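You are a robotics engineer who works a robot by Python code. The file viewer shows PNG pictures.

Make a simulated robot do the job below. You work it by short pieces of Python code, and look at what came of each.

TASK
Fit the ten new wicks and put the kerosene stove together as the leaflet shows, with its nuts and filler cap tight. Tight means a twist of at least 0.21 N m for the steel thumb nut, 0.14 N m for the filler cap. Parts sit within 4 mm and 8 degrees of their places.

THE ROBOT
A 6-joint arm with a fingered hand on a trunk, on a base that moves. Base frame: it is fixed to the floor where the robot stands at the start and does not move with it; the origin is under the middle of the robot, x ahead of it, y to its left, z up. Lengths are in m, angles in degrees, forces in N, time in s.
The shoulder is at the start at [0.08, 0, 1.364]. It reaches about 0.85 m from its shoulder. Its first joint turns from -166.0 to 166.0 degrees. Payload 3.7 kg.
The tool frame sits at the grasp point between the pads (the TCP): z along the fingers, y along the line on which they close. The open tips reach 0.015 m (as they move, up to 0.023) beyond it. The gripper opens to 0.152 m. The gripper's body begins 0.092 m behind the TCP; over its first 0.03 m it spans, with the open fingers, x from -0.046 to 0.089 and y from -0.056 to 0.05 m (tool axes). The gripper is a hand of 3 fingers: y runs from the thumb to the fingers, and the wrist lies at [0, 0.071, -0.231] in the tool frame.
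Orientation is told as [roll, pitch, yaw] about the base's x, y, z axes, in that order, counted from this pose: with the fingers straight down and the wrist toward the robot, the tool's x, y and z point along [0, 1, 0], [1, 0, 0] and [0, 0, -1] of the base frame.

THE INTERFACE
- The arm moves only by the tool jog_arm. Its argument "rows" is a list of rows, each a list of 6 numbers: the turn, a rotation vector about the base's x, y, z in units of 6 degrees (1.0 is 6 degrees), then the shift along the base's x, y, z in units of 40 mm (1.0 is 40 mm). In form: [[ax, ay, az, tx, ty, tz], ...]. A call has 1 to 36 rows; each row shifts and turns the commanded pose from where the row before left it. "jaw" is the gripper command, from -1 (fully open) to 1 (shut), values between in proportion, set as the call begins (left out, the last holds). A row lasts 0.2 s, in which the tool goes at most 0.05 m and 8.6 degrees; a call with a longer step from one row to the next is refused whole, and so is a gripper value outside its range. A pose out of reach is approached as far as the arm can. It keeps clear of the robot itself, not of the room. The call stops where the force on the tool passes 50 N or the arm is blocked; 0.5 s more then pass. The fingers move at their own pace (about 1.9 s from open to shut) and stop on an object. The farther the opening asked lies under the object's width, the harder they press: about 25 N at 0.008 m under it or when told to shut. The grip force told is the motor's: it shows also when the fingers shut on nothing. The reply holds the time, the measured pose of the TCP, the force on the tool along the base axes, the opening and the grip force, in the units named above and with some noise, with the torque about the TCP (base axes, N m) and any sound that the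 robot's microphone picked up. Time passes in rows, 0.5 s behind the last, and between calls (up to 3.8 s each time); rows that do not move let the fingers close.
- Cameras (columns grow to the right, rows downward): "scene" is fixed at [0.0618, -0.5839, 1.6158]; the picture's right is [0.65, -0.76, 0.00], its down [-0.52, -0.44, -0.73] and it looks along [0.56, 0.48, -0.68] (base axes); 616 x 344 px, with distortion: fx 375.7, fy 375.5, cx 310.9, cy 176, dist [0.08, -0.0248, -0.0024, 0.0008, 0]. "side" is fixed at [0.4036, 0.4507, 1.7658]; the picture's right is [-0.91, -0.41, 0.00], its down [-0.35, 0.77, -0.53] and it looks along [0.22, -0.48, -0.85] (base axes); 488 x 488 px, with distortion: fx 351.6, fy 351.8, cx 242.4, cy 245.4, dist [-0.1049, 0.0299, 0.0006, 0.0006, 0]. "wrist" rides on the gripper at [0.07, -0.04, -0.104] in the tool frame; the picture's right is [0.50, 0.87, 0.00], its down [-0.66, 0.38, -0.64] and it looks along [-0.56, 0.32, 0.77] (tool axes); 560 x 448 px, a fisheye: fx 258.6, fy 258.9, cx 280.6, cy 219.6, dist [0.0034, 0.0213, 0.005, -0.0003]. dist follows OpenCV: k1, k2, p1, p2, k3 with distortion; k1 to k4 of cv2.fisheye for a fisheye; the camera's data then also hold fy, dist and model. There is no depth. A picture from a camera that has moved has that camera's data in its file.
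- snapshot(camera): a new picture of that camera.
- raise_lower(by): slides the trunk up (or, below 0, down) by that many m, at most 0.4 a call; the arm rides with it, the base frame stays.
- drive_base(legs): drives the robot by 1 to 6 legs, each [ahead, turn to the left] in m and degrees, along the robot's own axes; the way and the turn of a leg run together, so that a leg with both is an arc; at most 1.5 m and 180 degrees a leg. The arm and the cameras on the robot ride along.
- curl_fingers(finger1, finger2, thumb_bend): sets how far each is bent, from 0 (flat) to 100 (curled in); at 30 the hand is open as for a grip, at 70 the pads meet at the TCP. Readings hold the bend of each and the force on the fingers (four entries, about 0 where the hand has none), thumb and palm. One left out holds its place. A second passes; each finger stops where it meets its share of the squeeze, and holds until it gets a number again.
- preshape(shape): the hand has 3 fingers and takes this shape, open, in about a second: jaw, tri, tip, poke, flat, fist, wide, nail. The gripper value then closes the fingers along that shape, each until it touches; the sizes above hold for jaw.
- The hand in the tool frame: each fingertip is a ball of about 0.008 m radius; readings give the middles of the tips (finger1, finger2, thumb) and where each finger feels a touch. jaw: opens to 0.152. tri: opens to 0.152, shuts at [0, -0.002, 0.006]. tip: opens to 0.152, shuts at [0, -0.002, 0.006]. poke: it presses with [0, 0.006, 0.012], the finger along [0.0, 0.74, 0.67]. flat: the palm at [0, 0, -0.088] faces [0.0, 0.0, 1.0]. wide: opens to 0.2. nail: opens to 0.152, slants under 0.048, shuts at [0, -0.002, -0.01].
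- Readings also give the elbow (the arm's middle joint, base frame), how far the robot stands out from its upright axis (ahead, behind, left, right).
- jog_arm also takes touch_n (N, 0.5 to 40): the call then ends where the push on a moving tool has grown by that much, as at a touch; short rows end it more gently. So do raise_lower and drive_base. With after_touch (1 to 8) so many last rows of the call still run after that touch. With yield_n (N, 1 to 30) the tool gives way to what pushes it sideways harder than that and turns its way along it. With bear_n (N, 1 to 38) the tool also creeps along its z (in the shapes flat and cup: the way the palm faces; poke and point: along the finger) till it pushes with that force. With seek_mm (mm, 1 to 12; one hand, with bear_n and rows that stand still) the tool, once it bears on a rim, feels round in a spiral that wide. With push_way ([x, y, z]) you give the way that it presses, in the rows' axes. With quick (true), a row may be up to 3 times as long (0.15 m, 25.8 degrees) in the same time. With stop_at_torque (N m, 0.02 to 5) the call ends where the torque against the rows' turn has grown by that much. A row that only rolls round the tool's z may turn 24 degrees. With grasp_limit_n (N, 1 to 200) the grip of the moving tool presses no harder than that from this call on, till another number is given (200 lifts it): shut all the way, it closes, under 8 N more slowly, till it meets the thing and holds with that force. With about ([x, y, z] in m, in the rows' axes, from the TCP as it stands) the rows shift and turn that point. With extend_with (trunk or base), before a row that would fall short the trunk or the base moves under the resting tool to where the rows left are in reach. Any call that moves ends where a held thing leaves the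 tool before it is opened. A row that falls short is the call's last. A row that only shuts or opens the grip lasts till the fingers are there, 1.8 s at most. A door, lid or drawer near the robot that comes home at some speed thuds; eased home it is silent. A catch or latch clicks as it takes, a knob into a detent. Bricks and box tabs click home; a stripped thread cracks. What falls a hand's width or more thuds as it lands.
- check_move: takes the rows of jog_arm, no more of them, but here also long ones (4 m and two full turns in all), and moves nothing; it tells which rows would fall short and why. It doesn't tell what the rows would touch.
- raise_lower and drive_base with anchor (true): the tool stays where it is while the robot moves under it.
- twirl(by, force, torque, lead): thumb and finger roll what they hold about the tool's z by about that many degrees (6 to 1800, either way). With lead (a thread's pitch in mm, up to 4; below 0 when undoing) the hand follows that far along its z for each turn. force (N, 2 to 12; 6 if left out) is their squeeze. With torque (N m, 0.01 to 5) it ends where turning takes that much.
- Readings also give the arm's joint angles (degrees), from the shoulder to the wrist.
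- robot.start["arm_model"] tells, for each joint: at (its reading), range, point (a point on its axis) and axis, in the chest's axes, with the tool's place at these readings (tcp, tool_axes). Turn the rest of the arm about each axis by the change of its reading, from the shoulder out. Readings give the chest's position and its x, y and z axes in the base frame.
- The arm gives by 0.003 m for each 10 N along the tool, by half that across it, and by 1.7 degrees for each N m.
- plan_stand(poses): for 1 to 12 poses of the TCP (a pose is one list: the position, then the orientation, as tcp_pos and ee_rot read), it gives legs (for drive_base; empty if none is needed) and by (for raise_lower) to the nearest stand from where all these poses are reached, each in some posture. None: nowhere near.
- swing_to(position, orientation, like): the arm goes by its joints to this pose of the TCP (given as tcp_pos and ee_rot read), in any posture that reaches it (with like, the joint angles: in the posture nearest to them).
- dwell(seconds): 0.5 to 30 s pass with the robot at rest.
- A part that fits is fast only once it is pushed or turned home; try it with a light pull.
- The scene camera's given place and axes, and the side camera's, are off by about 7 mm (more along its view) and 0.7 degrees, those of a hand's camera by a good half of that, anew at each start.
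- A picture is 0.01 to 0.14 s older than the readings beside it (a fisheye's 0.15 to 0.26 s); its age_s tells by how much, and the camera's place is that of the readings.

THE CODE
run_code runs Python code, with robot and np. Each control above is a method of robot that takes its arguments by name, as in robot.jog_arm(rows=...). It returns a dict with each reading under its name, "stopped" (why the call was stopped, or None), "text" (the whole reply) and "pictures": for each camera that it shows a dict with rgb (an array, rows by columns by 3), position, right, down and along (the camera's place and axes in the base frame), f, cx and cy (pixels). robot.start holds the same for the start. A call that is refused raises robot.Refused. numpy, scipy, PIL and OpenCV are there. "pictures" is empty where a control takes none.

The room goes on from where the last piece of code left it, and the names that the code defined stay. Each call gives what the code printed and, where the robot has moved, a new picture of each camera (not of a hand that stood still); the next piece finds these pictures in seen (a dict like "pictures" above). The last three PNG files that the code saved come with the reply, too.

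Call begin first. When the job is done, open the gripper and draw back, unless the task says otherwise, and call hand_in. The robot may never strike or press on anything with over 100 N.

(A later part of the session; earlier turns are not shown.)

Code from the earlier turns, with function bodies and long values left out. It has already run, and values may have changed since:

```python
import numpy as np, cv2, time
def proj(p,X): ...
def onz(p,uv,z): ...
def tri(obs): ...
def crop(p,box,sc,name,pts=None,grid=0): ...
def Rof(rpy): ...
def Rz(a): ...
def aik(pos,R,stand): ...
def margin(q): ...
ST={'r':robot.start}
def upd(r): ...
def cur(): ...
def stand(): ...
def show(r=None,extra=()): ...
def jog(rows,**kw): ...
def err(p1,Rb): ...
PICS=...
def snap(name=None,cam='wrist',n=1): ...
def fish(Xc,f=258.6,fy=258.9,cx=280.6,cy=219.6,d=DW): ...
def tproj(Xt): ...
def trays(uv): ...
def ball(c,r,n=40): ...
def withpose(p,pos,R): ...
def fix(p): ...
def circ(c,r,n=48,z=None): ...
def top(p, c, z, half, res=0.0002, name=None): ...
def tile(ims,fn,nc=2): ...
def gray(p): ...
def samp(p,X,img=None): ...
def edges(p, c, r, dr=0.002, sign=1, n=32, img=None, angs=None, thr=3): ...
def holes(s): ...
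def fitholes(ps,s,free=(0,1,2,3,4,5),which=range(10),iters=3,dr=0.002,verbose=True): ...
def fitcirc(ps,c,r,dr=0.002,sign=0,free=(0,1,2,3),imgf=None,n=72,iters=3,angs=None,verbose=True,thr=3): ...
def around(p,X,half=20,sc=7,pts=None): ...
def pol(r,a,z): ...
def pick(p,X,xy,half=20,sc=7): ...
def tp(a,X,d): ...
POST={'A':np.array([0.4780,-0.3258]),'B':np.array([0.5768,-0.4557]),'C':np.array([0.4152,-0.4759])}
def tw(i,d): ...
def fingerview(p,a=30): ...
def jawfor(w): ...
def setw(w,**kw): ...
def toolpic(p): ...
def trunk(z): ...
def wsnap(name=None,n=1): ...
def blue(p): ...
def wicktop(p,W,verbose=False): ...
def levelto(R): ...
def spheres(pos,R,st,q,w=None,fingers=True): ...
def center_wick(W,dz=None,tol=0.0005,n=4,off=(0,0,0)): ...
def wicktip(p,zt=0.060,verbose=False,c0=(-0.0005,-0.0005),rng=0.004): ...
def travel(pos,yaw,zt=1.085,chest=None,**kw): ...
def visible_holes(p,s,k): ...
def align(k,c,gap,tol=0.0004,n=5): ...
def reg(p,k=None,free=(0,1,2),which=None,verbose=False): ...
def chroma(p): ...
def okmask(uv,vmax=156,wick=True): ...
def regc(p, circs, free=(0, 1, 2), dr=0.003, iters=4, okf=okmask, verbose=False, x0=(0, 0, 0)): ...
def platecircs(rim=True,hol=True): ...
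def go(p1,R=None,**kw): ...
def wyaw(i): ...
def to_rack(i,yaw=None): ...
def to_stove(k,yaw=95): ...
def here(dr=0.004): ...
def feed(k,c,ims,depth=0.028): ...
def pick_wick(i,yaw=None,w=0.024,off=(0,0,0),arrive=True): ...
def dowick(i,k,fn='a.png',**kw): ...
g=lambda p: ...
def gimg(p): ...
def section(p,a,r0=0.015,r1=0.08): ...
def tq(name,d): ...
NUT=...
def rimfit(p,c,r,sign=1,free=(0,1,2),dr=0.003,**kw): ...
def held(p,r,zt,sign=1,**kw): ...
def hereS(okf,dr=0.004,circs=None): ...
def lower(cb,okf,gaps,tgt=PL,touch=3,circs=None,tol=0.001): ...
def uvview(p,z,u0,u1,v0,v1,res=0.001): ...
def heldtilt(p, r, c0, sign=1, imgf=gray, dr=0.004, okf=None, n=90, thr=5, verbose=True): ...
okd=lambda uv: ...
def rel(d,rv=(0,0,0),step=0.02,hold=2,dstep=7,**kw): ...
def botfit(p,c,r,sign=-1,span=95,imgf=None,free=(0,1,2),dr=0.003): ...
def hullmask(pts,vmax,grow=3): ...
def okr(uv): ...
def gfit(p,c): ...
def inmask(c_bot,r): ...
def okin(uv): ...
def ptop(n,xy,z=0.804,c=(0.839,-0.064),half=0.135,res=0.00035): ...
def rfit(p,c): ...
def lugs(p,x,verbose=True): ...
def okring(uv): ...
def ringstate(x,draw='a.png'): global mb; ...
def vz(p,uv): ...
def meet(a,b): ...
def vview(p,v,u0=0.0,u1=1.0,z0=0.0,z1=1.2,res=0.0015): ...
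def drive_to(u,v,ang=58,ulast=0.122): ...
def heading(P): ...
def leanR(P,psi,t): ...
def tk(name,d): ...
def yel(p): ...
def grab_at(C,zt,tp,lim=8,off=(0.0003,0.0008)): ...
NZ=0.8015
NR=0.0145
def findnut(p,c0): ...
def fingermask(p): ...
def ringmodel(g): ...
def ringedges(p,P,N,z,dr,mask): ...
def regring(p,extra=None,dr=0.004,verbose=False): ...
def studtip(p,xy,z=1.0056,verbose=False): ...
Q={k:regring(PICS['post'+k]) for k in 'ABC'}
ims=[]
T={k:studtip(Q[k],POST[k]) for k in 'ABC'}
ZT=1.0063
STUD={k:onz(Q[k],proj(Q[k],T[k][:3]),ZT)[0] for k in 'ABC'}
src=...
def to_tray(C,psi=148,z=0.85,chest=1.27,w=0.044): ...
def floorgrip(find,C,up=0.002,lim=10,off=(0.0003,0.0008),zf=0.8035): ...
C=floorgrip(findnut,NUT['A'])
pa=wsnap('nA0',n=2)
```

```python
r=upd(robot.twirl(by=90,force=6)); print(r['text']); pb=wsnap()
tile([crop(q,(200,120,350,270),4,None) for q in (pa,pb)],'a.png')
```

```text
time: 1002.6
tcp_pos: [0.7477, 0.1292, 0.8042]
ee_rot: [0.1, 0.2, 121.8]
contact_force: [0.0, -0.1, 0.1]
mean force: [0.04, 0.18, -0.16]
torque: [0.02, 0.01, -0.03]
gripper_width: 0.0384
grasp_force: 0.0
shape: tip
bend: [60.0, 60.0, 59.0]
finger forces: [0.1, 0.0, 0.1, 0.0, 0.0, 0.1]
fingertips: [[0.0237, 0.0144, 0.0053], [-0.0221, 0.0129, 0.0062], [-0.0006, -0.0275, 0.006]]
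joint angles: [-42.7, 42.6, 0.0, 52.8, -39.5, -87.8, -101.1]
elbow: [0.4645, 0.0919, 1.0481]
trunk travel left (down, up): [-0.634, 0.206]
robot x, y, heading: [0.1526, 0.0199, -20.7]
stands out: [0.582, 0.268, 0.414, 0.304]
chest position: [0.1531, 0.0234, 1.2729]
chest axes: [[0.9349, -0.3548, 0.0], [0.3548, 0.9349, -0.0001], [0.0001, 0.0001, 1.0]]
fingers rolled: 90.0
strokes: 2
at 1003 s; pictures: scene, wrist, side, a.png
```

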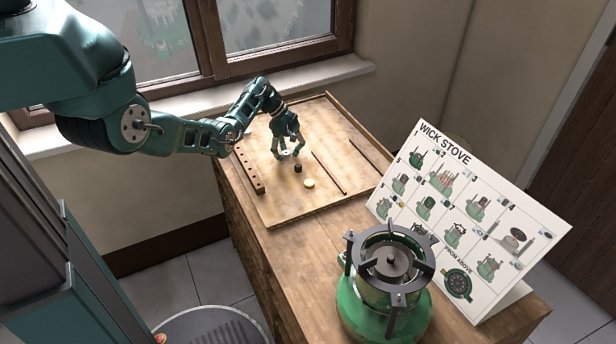

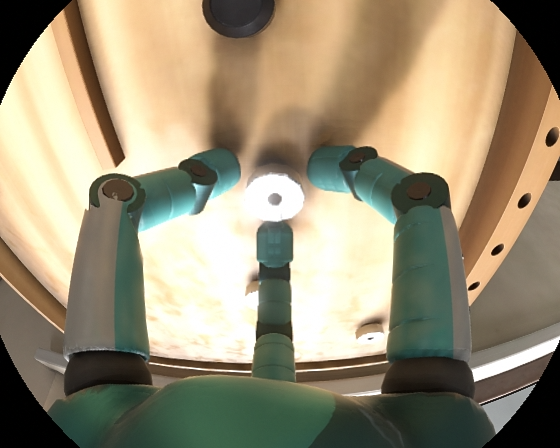

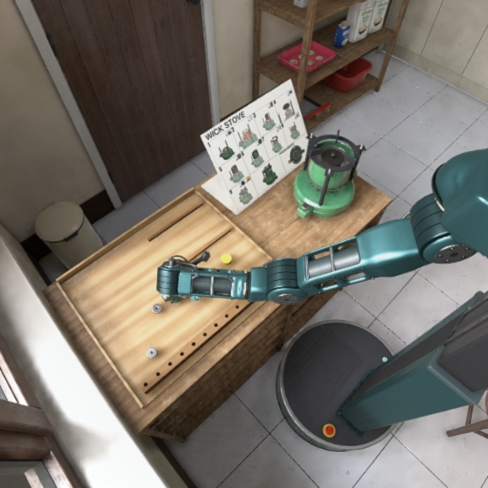

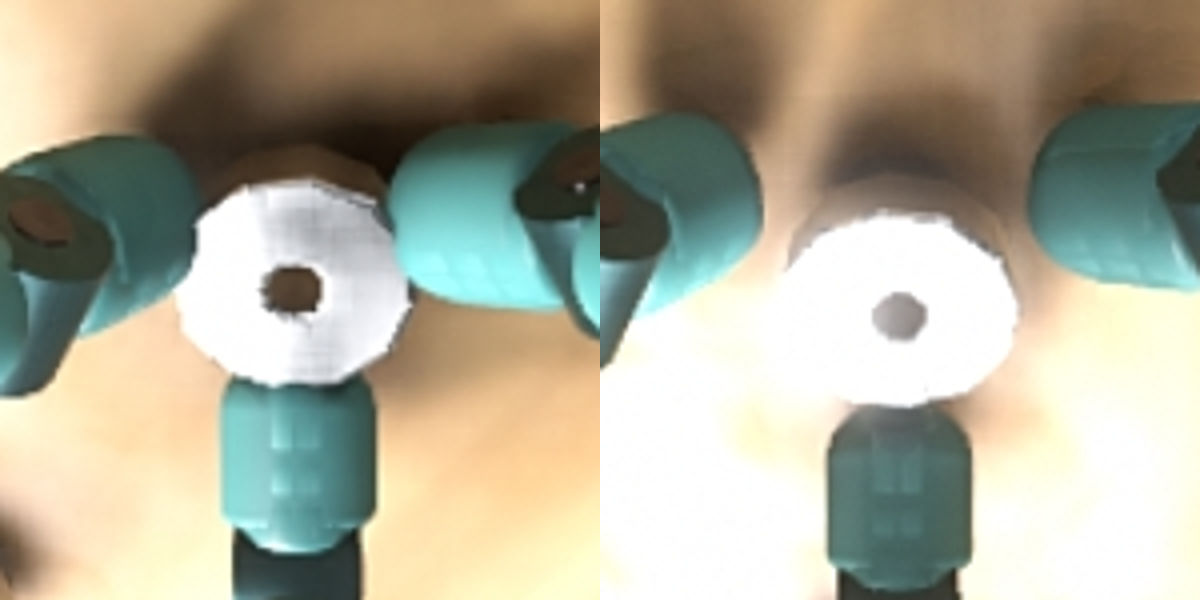

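```python
setw(0.044); rel([0,0,0.035],step=0.01); go(np.r_[C[:2],0.842],[0,0,160],skip=('table','rack'))
C=floorgrip(findnut,C,up=0.0025); pa=wsnap('nA0',n=2); z0=(pa['tp'][2]+cur()[0][2])/2
def circum(t):
    t=np.array(t)[:,:2]; return np.linalg.solve(2*(t[1:]-t[0]),(t[1:]**2).sum(1)-(t[0]**2).sum())
def heldnut(p,zt,verbose=True):
    q=toolpic(p); t=circum(ST['r']['fingertips'])
    h=fitcirc([q],[0.0005,0.0005,zt],0.0037,dr=0.003,sign=1,imgf=blue,free=(0,1,3),verbose=False)
    angs=np.concatenate([a+np.arange(-22,23,2.) for a in (90,210,330)])
    o=fitcirc([q],h[:3],NR,dr=0.002,sign=-1,imgf=blue,free=(0,1,3),angs=angs,verbose=False)
    if verbose: print('  hole',(h*1000).round(2),'outer',(o*1000).round(2),'tips',(t*1000).round(1))
    return np.r_[(h[:2]+o[:2])/2,zt]
print(z0,pa['tp'])
c=heldnut(pa,z0-NZ)
rel([0,0,0.01],step=0.005); pb=wsnap(n=2); c=heldnut(pb,z0-NZ); show(extra=('finger forces',))
tile([crop(q,(220,130,330,240),5,None,tproj(np.vstack([circ(c,NR,24),circ(c+[0,0,0.012],NR,24)]))) for q in (pa,pb)],'a.png')
```

```text
circ [0.7461 0.131  0.8015 0.0144] n 72 med 0.147
circ [0.746  0.1311 0.8015 0.0036] n 72 med 0.164
  off [-1.5  5.3] z 0.8405 tilt [0.3 0.1 0. ]
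circ [0.748  0.132  0.8015 0.0145] n 72 med 0.161
circ [0.7477 0.132  0.8015 0.0037] n 72 med 0.068
  off [1.7 1.5] z 0.8256 tilt [0.4 0.1 0. ]
circ [0.748  0.1325 0.8015 0.0145] n 72 med 0.186
circ [0.7478 0.1326 0.8015 0.0037] n 72 med 0.063
  off [-0.1 -0.2] z 0.8268 tilt [-0.2 -0.2  0. ]
  floor [0.7466, 0.1329, 0.8032] touch [0.2, 0.2, 0.0, 0.0, 0.1, 0.0]
t 1013.7 tcp [0.7469, 0.1329, 0.8053] [-0.1, -0.3, 160.0] F [0.0, 0.3, 0.0] T [-0.03, -0.02, 0.01] w 0.0261 g 8.3 q [-40.3, 33.8, 0.0, 69.9, -25.2, -72.6, -139.6] stop: None ('finger forces', [7.2, 5.5, 0.1, 0.1, 6.7, 0.1]) ('mean force', [-0.29, -0.04, -0.04]) ('fingertips', [[0.0186, 0.0113, 0.0065], [-0.0135, 0.0073, 0.0044], [0.0004, -0.0209, 0.0065]])
0.8052755859074521 [0.7486 0.1336 0.8053]
  hole [1.35 0.47 3.78 3.78] outer [ 1.64  0.29  3.78 14.88] tips [ 3.9 -1.6]
  hole [1.4  0.55 3.78 3.76] outer [ 1.61  0.24  3.78 14.84] tips [ 3.9 -1.6]
t 1014.8 tcp [0.7466, 0.1315, 0.8159] [-0.1, -0.3, 160.0] F [-0.6, -0.5, -0.5] T [-0.04, 0.03, 0.01] w 0.0251 g 9.8 q [-40.1, 33.9, 0.0, 71.8, -24.9, -74.4, -140.6] stop: None ('finger forces', [9.5, 7.5, 0.1, 0.1, 8.4, 0.0])
at 1015 s; pictures: scene, wrist, side, a.png
```

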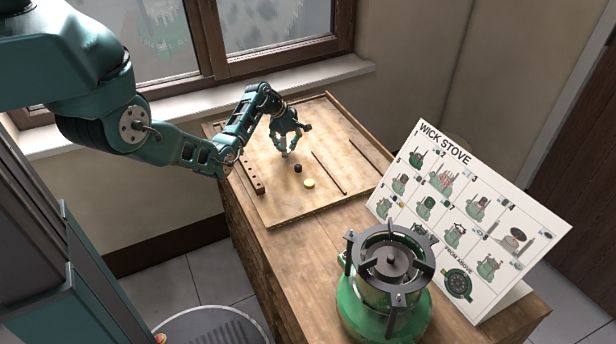

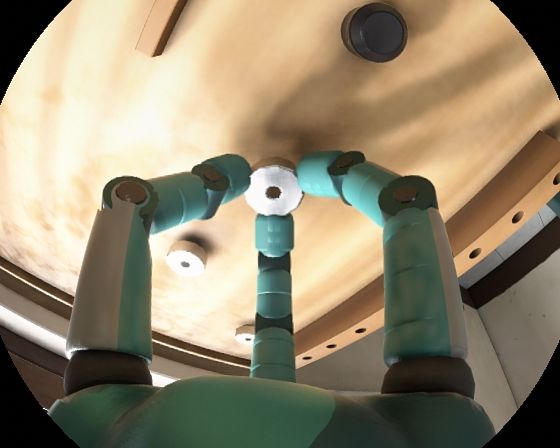

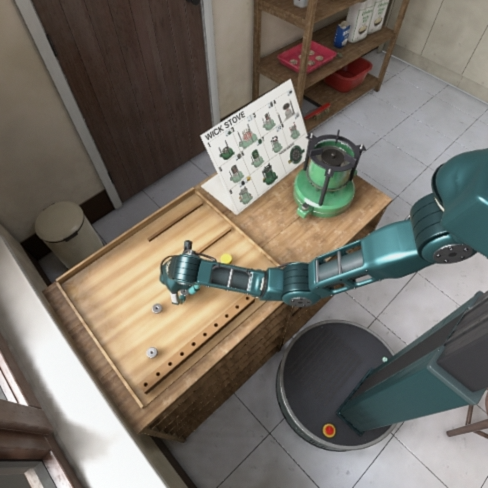

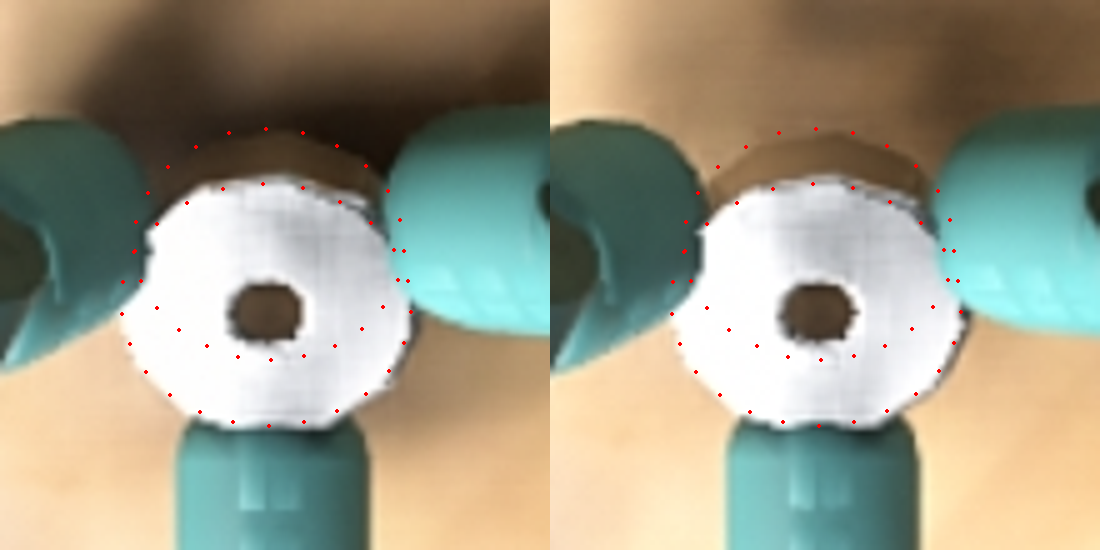

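```python
st=stand()
def psirange(P,cz,mm=4):
    hd=heading(P); ok=[]
    for psi in range(170,-175,-5):
        q=aik(P,Rof([0,0,hd+psi]),[st[0],st[1],st[2],cz])
        if q is not None and margin(q)>mm and q[3]>26: ok.append(psi)
        elif ok: break
    return (ok[0],ok[-1]) if ok else None
for k in 'ABC': print(k,[(cz,psirange(np.r_[STUD[k][:2],1.008],cz)) for cz in (1.3,1.34,1.38,1.42,1.47)])
src='''
def to_post(k,chest,psi=160,z=1.062):
    p0,R=cur(); S=STUD[k]
    go([p0[0],p0[1],0.90],skip=('table','rack'),hold=0,step=0.025); trunk(chest)
    M=np.array([0.66,-0.10,1.075]); go(M,[0,0,heading(M)+150],hold=0)
    go([S[0],S[1],1.075],[0,0,heading(S)+psi],hold=0); go([S[0],S[1],z],[0,0,heading(S)+psi])
'''
open('lib15.py','w').write(src); exec(src)
```

```text
A [(1.3, None), (1.34, (160, 145)), (1.38, (165, 125)), (1.42, (165, 110)), (1.47, (165, 100))]
B [(1.3, (165, 90)), (1.34, (165, 75)), (1.38, (165, 85)), (1.42, (165, 90)), (1.47, (170, 105))]
C [(1.3, (160, 120)), (1.34, (165, 110)), (1.38, (165, 100)), (1.42, (165, 90)), (1.47, (165, 65))]
at 1015 s; pictures: none, as the robot has not moved
```

```python
to_post('B',1.38); show(extra=('finger forces','chest position'))
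def nutmask(c,r=NR,h=0.012):
    pts=tproj(np.vstack([circ(c,r+0.001,24),circ(c+[0,0,h],r+0.001,24)])); m=np.zeros((448,560),np.uint8)
    cv2.fillConvexPoly(m,cv2.convexHull(pts.astype(np.int32)),1); return cv2.dilate(m,np.ones((5,5),np.uint8))
p=wsnap(n=2); c=heldnut(p,c[2]); q=regring(p,nutmask(c),verbose=True); s=studtip(q,STUD['B'],ZT,True); print((s[:3]-STUD['B'])*1000)
d=STUD['B']-(q['tp']+q['tR']@(c+[0,0,0.012])); print(d*1000)
crop(p,(100,0,460,240),3,'a.png',np.vstack([q['edge'],proj(q,circ(s[:3],s[3],8))]))
```

```text
t 1025.5 tcp [0.5783, -0.4547, 1.0628] [0.2, 0.2, 108.0] F [0.2, 0.3, -0.1] T [-0.01, 0.0, 0.0] w 0.0254 g 10.2 q [28.4, 46.4, 0.0, 78.9, -14.7, -87.6, -161.7] stop: None ('finger forces', [10.5, 8.3, 0.1, 0.0, 8.6, 0.1]) ('chest position', [0.1527, 0.0246, 1.3809])
  hole [1.39 1.02 3.78 3.76] outer [ 1.62  1.59  3.78 14.28] tips [ 3.6 -1.5]
ring shift [-0.78  0.7  -0.59] n 133 med 0.189
circ [ 0.578  -0.4562  1.0063  0.0022] n 36 med 0.072
[0.2042 0.0007 0.    ]
[ -0.9482  -0.8606 -40.0957]
at 1026 s; pictures: scene, wrist, side, a.png
```

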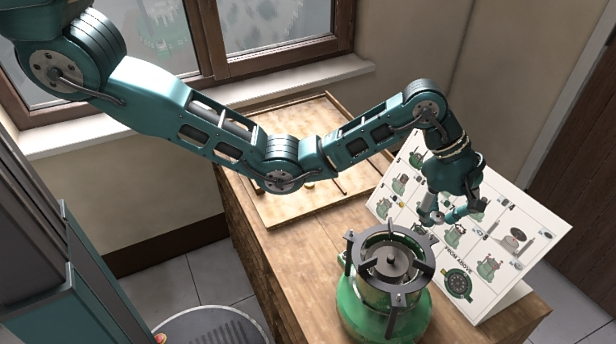

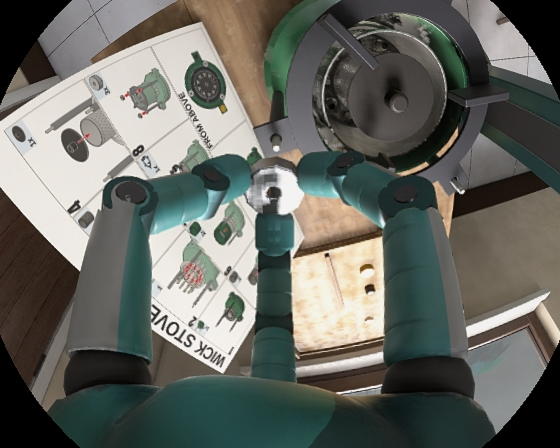

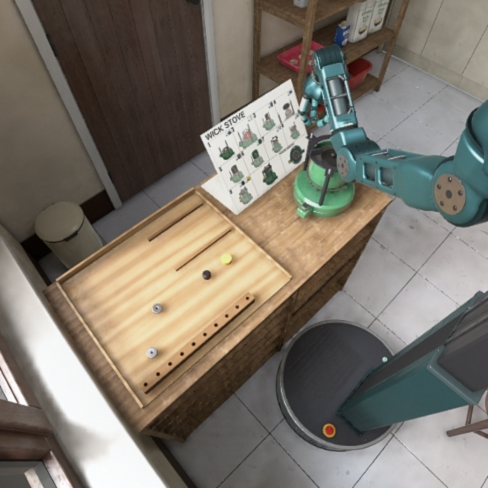

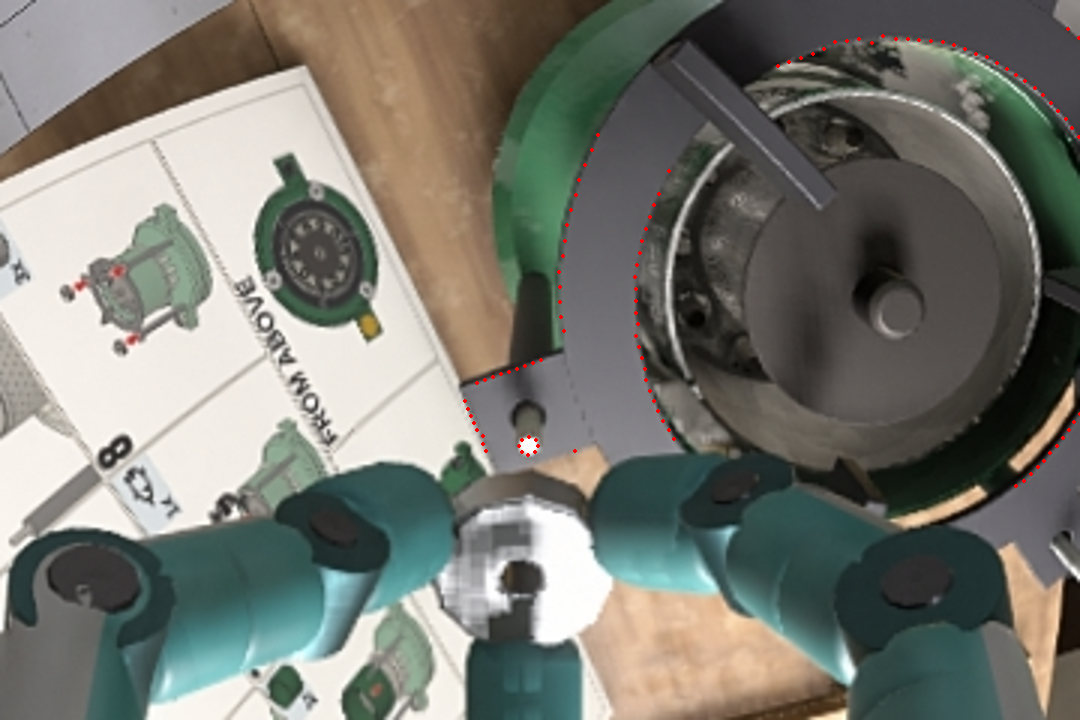

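```python
c=heldnut(pb,c[2]); cb=c+[0,0,0.012]; ims=[crop(x,(230,140,320,230),5,None,tproj(np.vstack([circ(c,NR,24),circ(c,0.0037,12),circ(cb,NR,24)]))) for x in (pb,p)]
def nuterr(k,c):
    p=wsnap(); q=regring(p,nutmask(c))
    if q['nedge']<25 or q['med']>0.45 or np.linalg.norm(q['shift'])>0.005: raise RuntimeError('registration %s %s %s'%(q['nedge'],q['med'],q['shift']))
    return q,STUD[k]-(q['tp']+q['tR']@(c+[0,0,0.012]))
def nut_over(k,c,gap=0.004):
    for it in range(7):
        q,d=nuterr(k,c); e=err(cur()[0],Rof([0,0,ST['r']['ee_rot'][2]]))[1]; print('  d',(d*1000).round(1),q['nedge'],round(q['med'],2),'tilt',e.round(1))
        if np.hypot(*d[:2])<0.0007 and -gap-0.003<d[2]<-0.002: break
        rel([d[0],d[1],d[2]+(0.015 if d[2]<-0.025 else gap)],e if np.linalg.norm(e)>0.45 else (0,0,0),step=0.008,hold=3)
    return q,d
q,d=nut_over('B',c); ims.append(crop(q,(230,140,320,230),5,None)); tile(ims,'a.png',3)
```

```text
hole [1.4  0.55 3.78 3.76] outer [ 1.61  0.24  3.78 14.84] tips [ 3.6 -1.5]
  d [ -1.2   0.  -40.1] 133 0.19 tilt [ 0.3 -0.1  0. ]
  d [ -1.1  -0.1 -14.4] 97 0.17 tilt [ 0.3 -0.1  0. ]
  d [ 0.2 -0.9 -3.5] 83 0.2 tilt [ 0.3 -0.2  0. ]
  d [ 0.3  1.  -3.8] 86 0.22 tilt [ 0.3 -0.1  0. ]
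  d [-0.4  0.2 -3.4] 87 0.23 tilt [ 0.3 -0.1  0. ]
at 1032 s; pictures: scene, wrist, side, a.png
```

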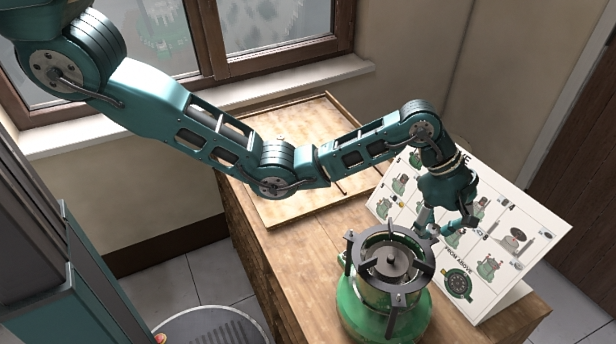

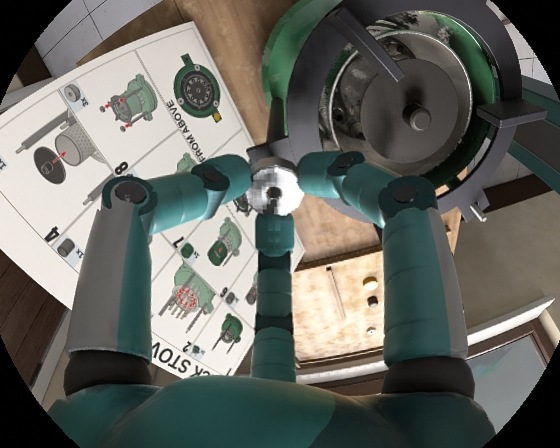

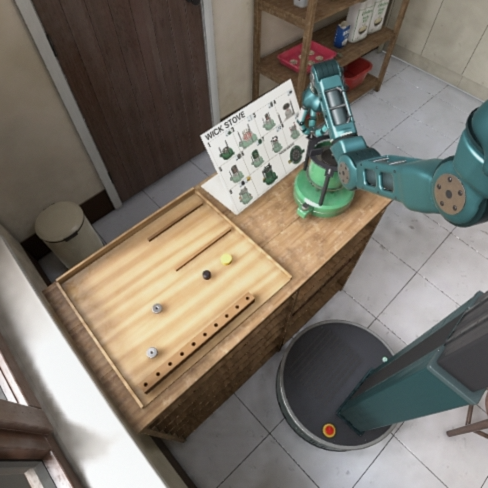

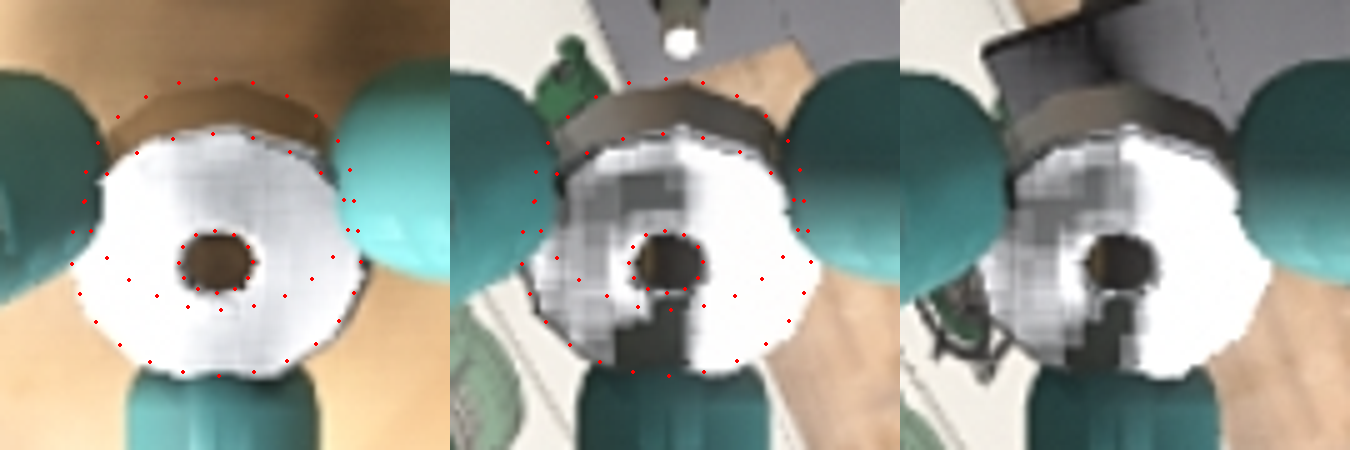

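```python
r=rel([d[0]*.5,d[1]*.5,-0.020],step=0.002,touch_n=2.5,hold=0); show(extra=('finger forces',)); print(r['text'][-300:])
r=upd(robot.dwell(seconds=0.6)); print(r['mean force'],r['torque'])
q,d=nuterr('B',c); print(d*1000); crop(q,(200,110,350,260),6,'a.png')
```

```text
t 1034.3 tcp [0.5784, -0.4534, 1.0099] [0.3, 0.2, 108.0] F [0.2, 0.0, 0.7] T [-0.05, 0.03, 0.01] w 0.0266 g 9.9 q [28.3, 42.4, 0.0, 74.8, -15.0, -79.8, -159.5] stop: stopped in row 11: the force on the tool changed by as much as was asked; the commanded pose now lies on the row's line, as far along as the tool got ('finger forces', [10.7, 8.1, 0.0, 0.0, 9.1, 0.0])
ut: [0.621, 0.268, 0.304, 0.399]
chest position: [0.1526, 0.0248, 1.3809]
chest axes: [[0.9349, -0.3548, 0.0], [0.3548, 0.9349, 0.0], [0.0, 0.0, 1.0]]
stopped in row 11: the force on the tool changed by as much as was asked; the commanded pose now lies on the row's line, as far along as the tool got
[0.34, 0.01, 0.42] [-0.05, 0.03, -0.03]
[-0.7592 -0.3849 12.4152]
at 1035 s; pictures: scene, wrist, side, a.png
```

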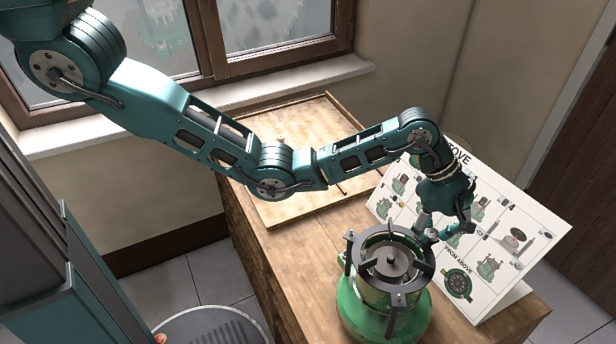

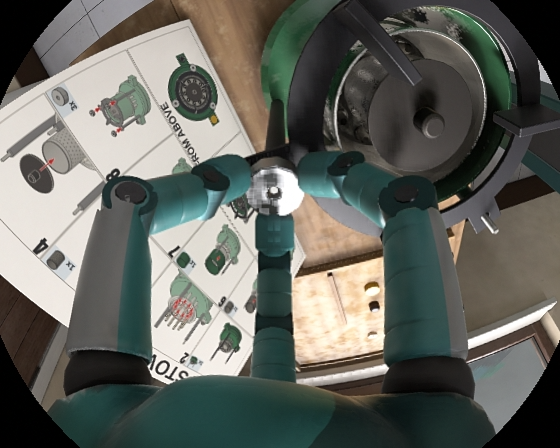

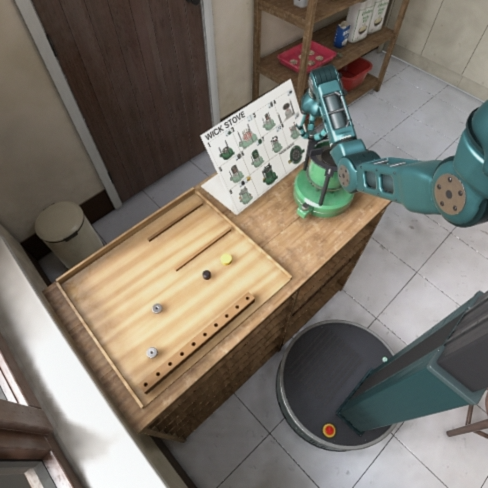

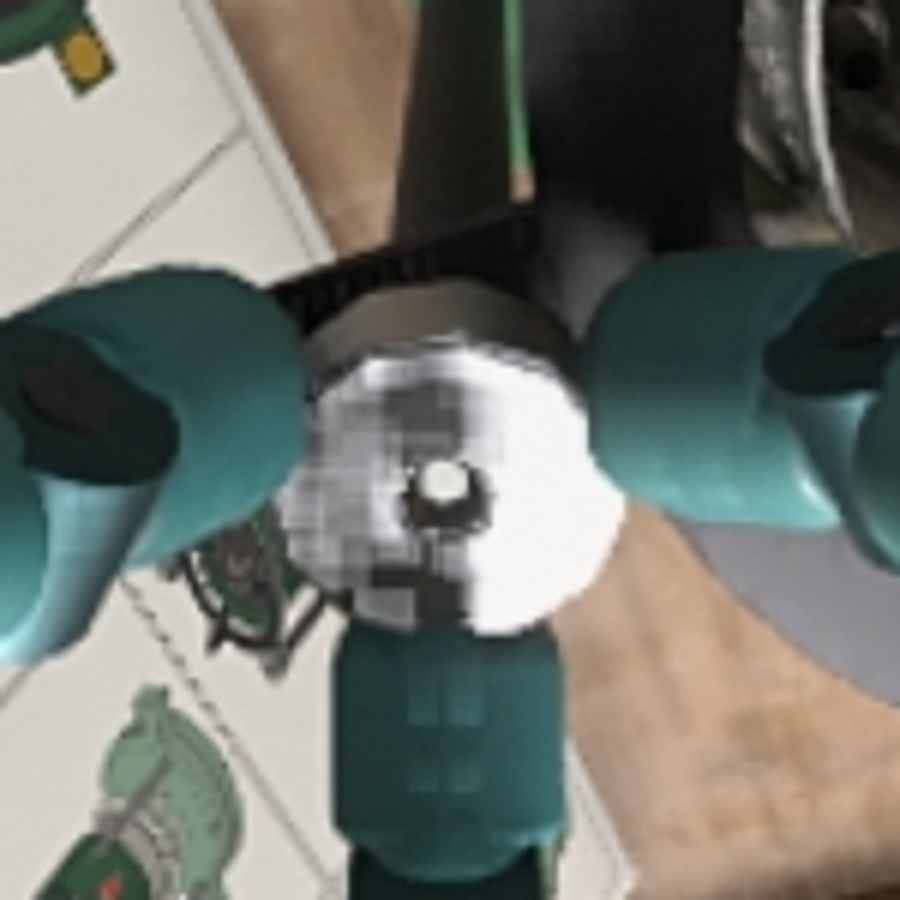

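```python
def turn(deg,about=(0,0,0),dstep=4,dz=0.0,hold=2,**kw):
    p0,R=cur(); a=np.array(about,float)
    for t in np.linspace(0,1,6)[1:]:
        Rr=Rz(deg*t); qq=aik(p0+a-Rr@a,Rr@R,stand())
        if qq is None or margin(qq)<1.5 or qq[3]<22: raise RuntimeError('turn: near a limit %s'%qq)
    n=int(np.ceil(abs(deg)/dstep-1e-6)); rows=[[0,0,deg/6/n,0,0,dz/0.04/n]]*n+[[0]*6]*hold
    if np.linalg.norm(a)>0: kw['about']=[float(x) for x in a]
    return jog(rows,**kw)
def tail(r):
    L=r['text'].split('\n'); i=[j for j,l in enumerate(L) if l.startswith('chest axes')][0]; return ' / '.join(L[i+1:])
ab=cur()[1]@np.array([0.0014,0.0008,0]); ab[2]=0
r=turn(-65,ab,dstep=4,bear_n=2.5,stop_at_torque=0.25); show(extra=('mean force','finger forces')); print(tail(r))
p=wsnap(); crop(p,(200,110,350,260),6,'a.png')
```

```text
t 1039.2 tcp [0.5785, -0.4569, 1.0103] [-0.3, 0.1, 42.8] F [3.1, -3.3, 1.7] T [-0.01, 0.01, 0.04] w 0.0254 g 10.1 q [24.2, 57.5, 0.0, 43.2, -40.8, -99.4, -95.1] stop: None ('mean force', [3.71, -3.86, 1.67]) ('finger forces', [9.6, 8.4, 0.1, 0.1, 9.5, 0.1])
at 1039 s; pictures: scene, wrist, side, a.png
```

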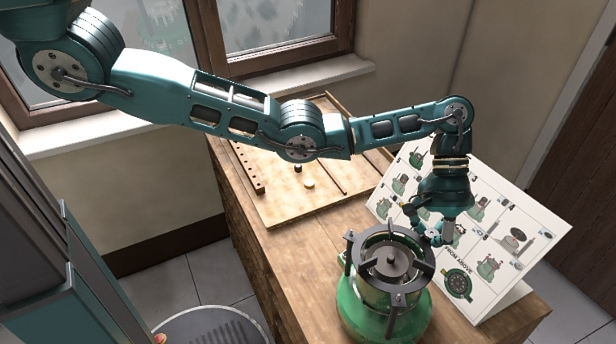

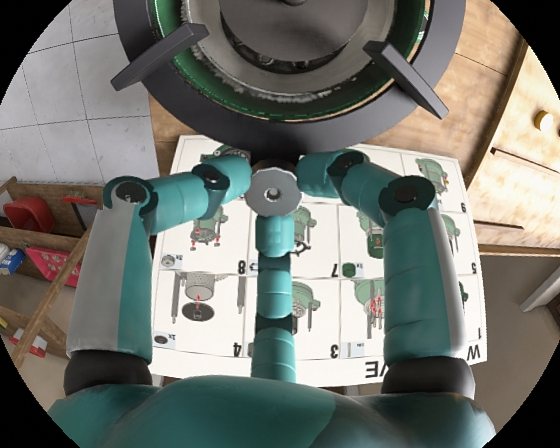

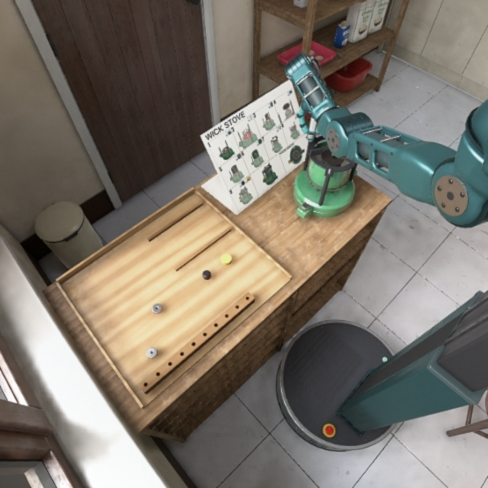

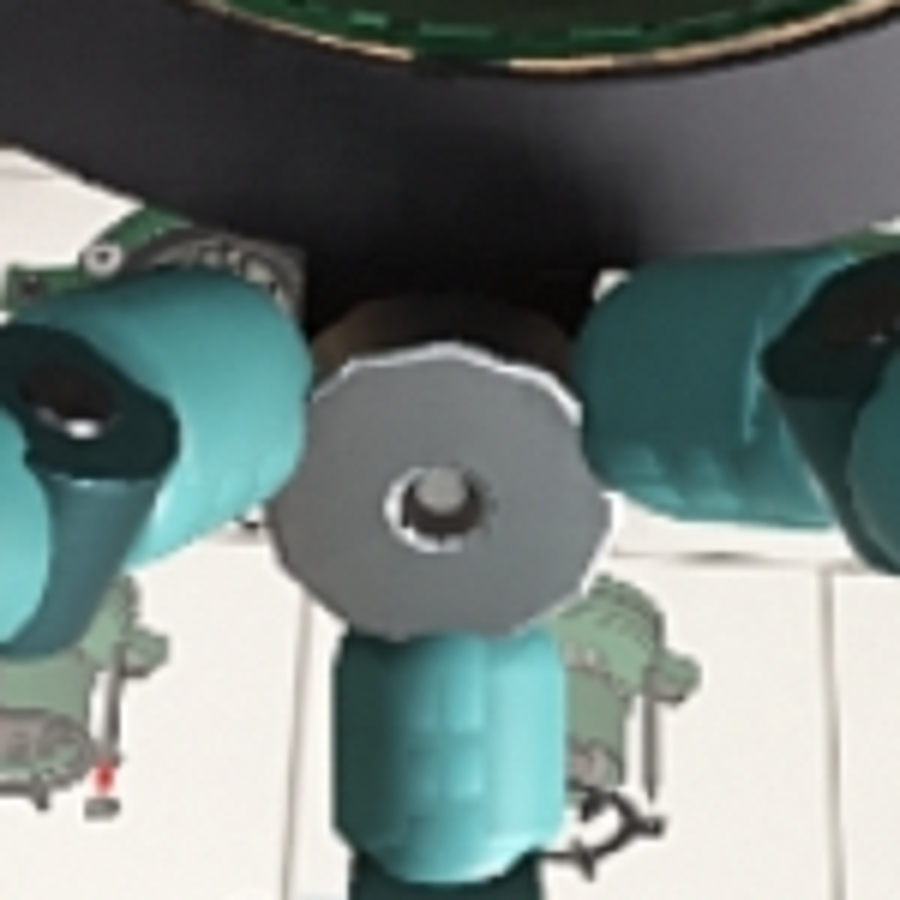

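```python
q=regring(p,nutmask(c),verbose=True); print((STUD['B']-(q['tp']+q['tR']@cb))*1000)
r=jog([[0]*6]*5,yield_n=1); show(extra=('mean force','finger forces')); print(tail(r))
r=upd(robot.dwell(seconds=0.6)); print(r['mean force'],r['torque'],r['tcp_pos'])
p=wsnap(); q=regring(p,nutmask(c),verbose=True); print((STUD['B']-(q['tp']+q['tR']@cb))*1000)
```

```text
ring shift [-0.39  1.3   0.98] n 78 med 0.131
[-1.2098  0.5441 13.2309]
t 1040.3 tcp [0.5785, -0.4569, 1.0103] [-0.3, 0.1, 42.8] F [2.7, -3.4, 1.0] T [-0.02, -0.03, 0.06] w 0.0255 g 10.5 q [24.2, 57.5, 0.0, 43.2, -40.8, -99.4, -95.1] stop: None ('mean force', [3.01, -3.78, 2.02]) ('finger forces', [9.7, 8.9, 0.1, 0.0, 9.4, 0.1])

[3.23, -3.29, 2.27] [-0.04, -0.04, 0.07] [0.5785, -0.4569, 1.0103]
ring shift [-0.47  1.33  1.01] n 80 med 0.113
[-1.2666  0.5491 13.279 ]
at 1041 s; pictures: scene, wrist, side
```

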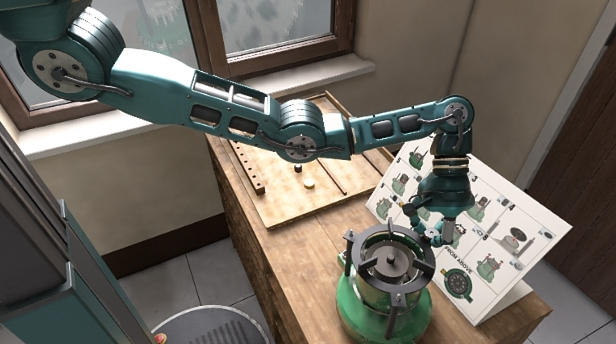

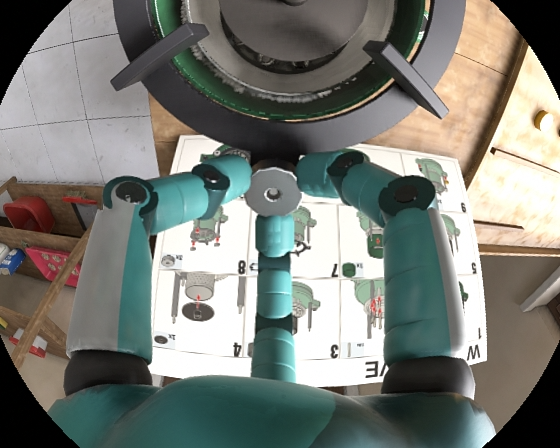

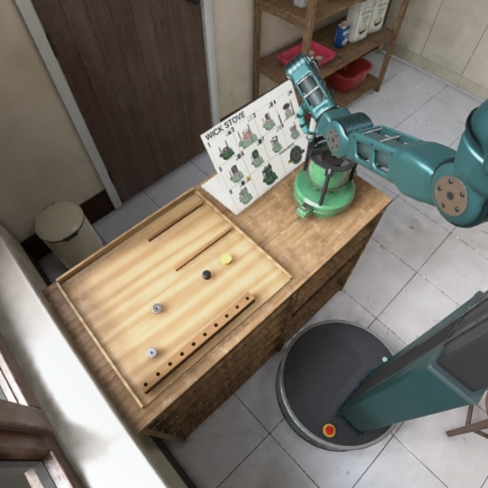

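```python
def studtool(k,z=1.004):
    p=wsnap(); q=regring(p,nutmask(np.array([0.001,0.0005,0.004]),0.016))
    if q['nedge']<25 or q['med']>0.45 or np.linalg.norm(q['shift'])>0.005: raise RuntimeError('registration %s %s %s'%(q['nedge'],q['med'],q['shift']))
    return q,q['tR'].T@(np.r_[STUD[k][:2],z]-q['tp'])
setw(0.038); r=upd(robot.dwell(seconds=0.5)); print(r['mean force'],r['torque'],r['tcp_pos']); q1,e1=studtool('B'); print(e1*1000,q1['shift']*1000)
r=turn(65,dstep=7,hold=3); show(extra=('mean force',)); q2,e2=studtool('B'); print(e2*1000,q2['shift']*1000)
tile([crop(x,(220,130,330,240),5,None,tproj([e])) for x,e in ((q1,e1),(q2,e2))],'a.png')
```

```text
[-0.01, 0.21, -0.23] [0.01, 0.03, 0.02] [0.5789, -0.4566, 1.0102]
[ 1.7344 -0.1286  5.4817] [ 0.1887 -0.9037 -0.3733]
t 1046.1 tcp [0.5777, -0.4558, 1.0079] [0.4, 0.1, 107.9] F [-0.8, 0.5, 0.7] T [-0.03, 0.03, 0.0] w 0.0382 g 0.0 q [28.5, 42.6, 0.0, 74.2, -14.9, -79.3, -159.7] stop: None ('mean force', [0.42, -0.02, -0.21])
[1.3109 2.3744 4.3967] [-1.545   1.7383 -0.1718]
at 1046 s; pictures: scene, wrist, side, a.png
```

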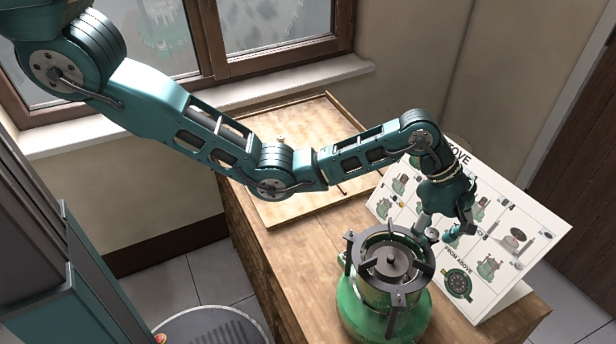

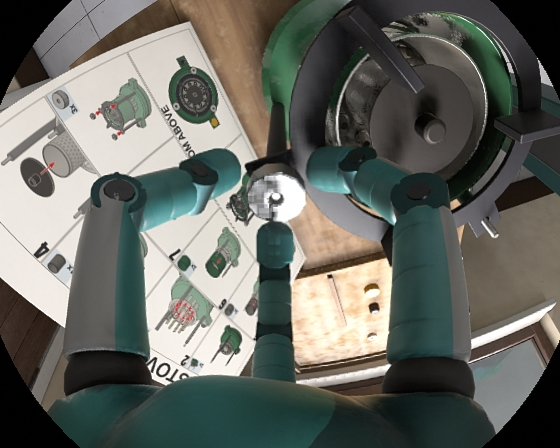

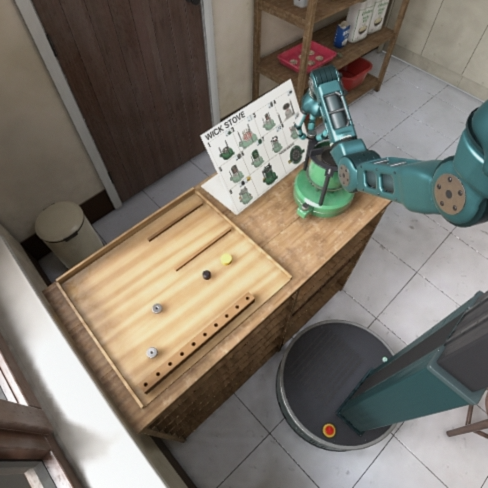

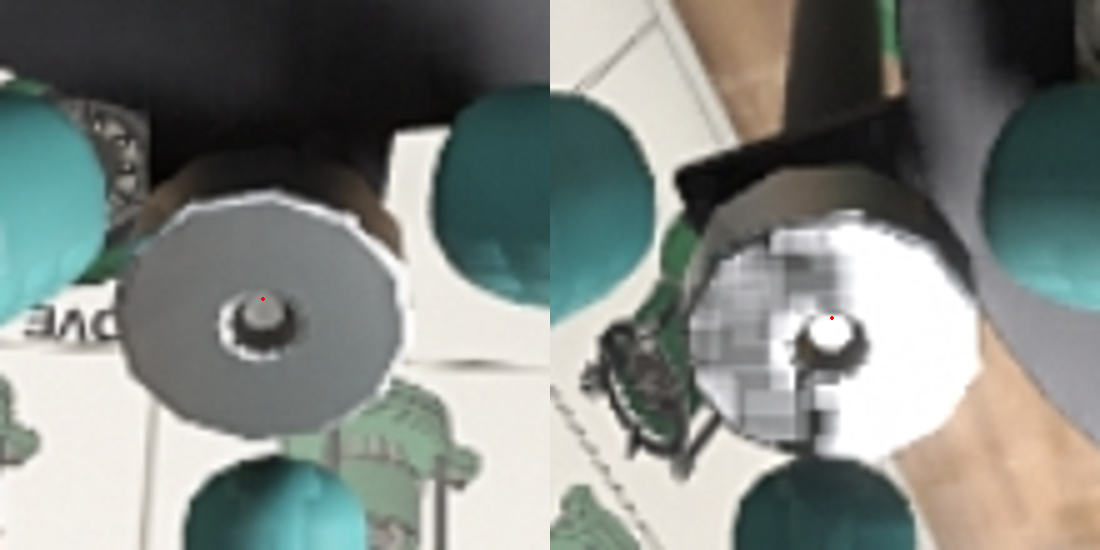

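```python
AX=np.array([-0.0002,0.0008])
def centre(k,zt,tol=0.0006,n=4):
    for it in range(n):
        q,e=studtool(k); d=q['tR']@np.r_[e[:2]-AX,0]; dz=zt-q['tp'][2]
        if np.hypot(*d[:2])<tol and abs(dz)<0.0009: break
        rel([d[0],d[1],dz],hold=3)
    return q,e
def meanT(n=5):
    T=[];F=[]
    for i in range(n):
        r=upd(robot.dwell(seconds=0.5)); T.append(r['torque']); F.append(r['mean force'])
    return np.mean(F,axis=0),np.mean(T,axis=0)
def stroke(k,deg=65,zt=1.0068,lim=7,tq=0.2,dstep=5,back=True,bear=2.5):
    q,e=centre(k,zt); jog([[0]*6],jaw=1,grasp_limit_n=lim); y0=ST['r']['ee_rot'][2]; pa=wsnap()
    r=turn(-deg,dstep=dstep,bear_n=bear,stop_at_torque=tq); pb=wsnap(); y1=r['ee_rot'][2]
    print('e',(e*1000).round(1),'yaw %.0f->%.0f'%(y0,y1),'z',r['tcp_pos'][2],'F',r['mean force'],'T',r['torque'],'ff',r['finger forces'],'|',r['stopped'],tail(r))
    ims=[crop(x,(230,140,320,230),4,None) for x in (pa,pb)]
    if r['stopped']: return False,ims
    if back: setw(0.038); turn(y0-y1,dstep=8,hold=3)
    return True,ims
IM=[]
for i in range(3):
    ok,ims=stroke('B'); IM+=ims
    if not ok: break
tile(IM,'a.png',4)
```

```text
e [-0.7  0.5  2.5] yaw 108->43 z 1.0062 F [2.86, -1.59, 2.0] T [-0.04, -0.04, 0.02] ff [5.6, 6.5, 0.0, 0.0, 7.3, 0.1] | None 
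e [-1.  -0.1  2.6] yaw 108->43 z 1.0066 F [0.0, -0.41, 1.71] T [0.04, -0.01, 0.02] ff [5.6, 5.2, 0.0, 0.0, 3.9, 0.1] | None 
e [-0.4  0.4  3.1] yaw 108->43 z 1.0059 F [3.12, -0.3, 2.11] T [-0.02, 0.0, 0.03] ff [5.9, 7.7, 0.0, 0.1, 7.3, 0.1] | None
at 1079 s; pictures: scene, wrist, side, a.png
```

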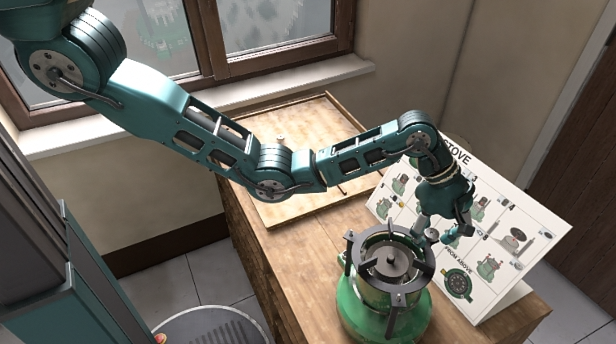

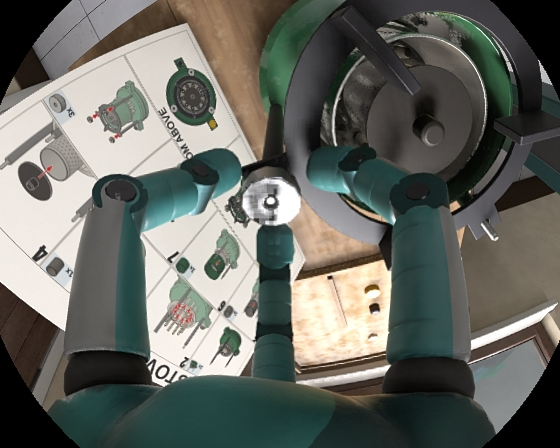

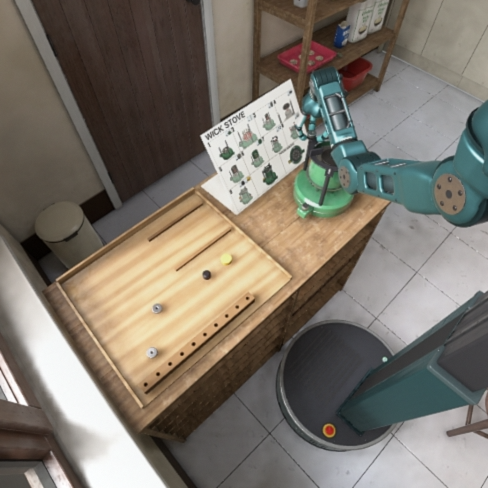

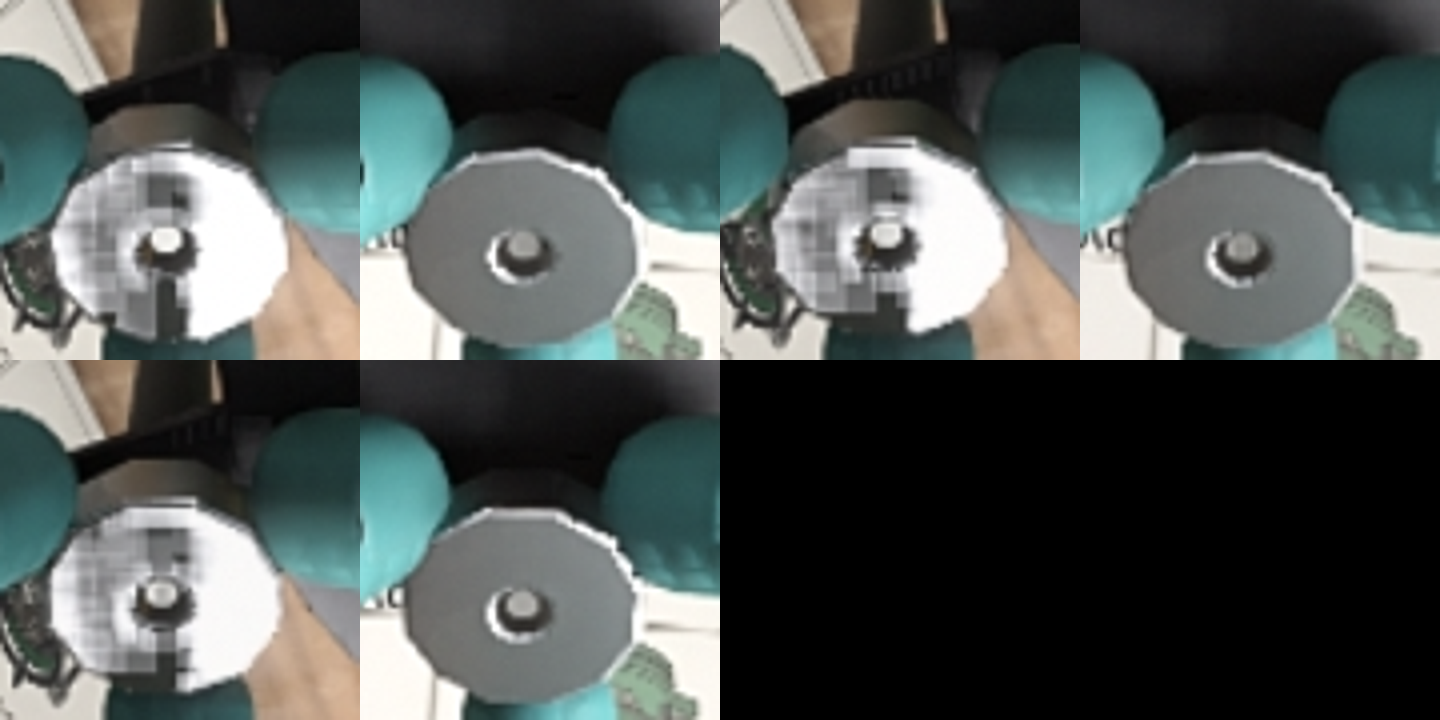

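```python
def nutheight(q,k,verbose=True):
    S=STUD[k]; best=None; angs=np.arange(0,360,5.)
    rgb=q['rgb'].astype(np.float32); e=np.c_[np.cos(np.radians(angs)),np.sin(np.radians(angs)),0*angs]
    return None
q,e=studtool('B'); 
ims=[crop(q1,(235,145,315,225),8,None,proj(q1,np.vstack([circ(np.r_[STUD['B'][:2],z],0.0142,36) for z in (1.009,0.995)]+[circ(STUD['B'],0.0022,10)]))),
     crop(q,(230,150,310,230),8,None,proj(q,np.vstack([circ(np.r_[STUD['B'][:2],z],0.0142,36) for z in (1.0085,0.9945)]+[circ(STUD['B'],0.0022,10)])))]
s=snap(cam='scene',n=4); u,v=proj(s,STUD['B'])[0].astype(int); ims.append(crop(s,(u-25,v-25,u+25,v+25),12,None))
tile(ims,'a.png',2)
```

```text
at 1079 s; pictures: a.png
```

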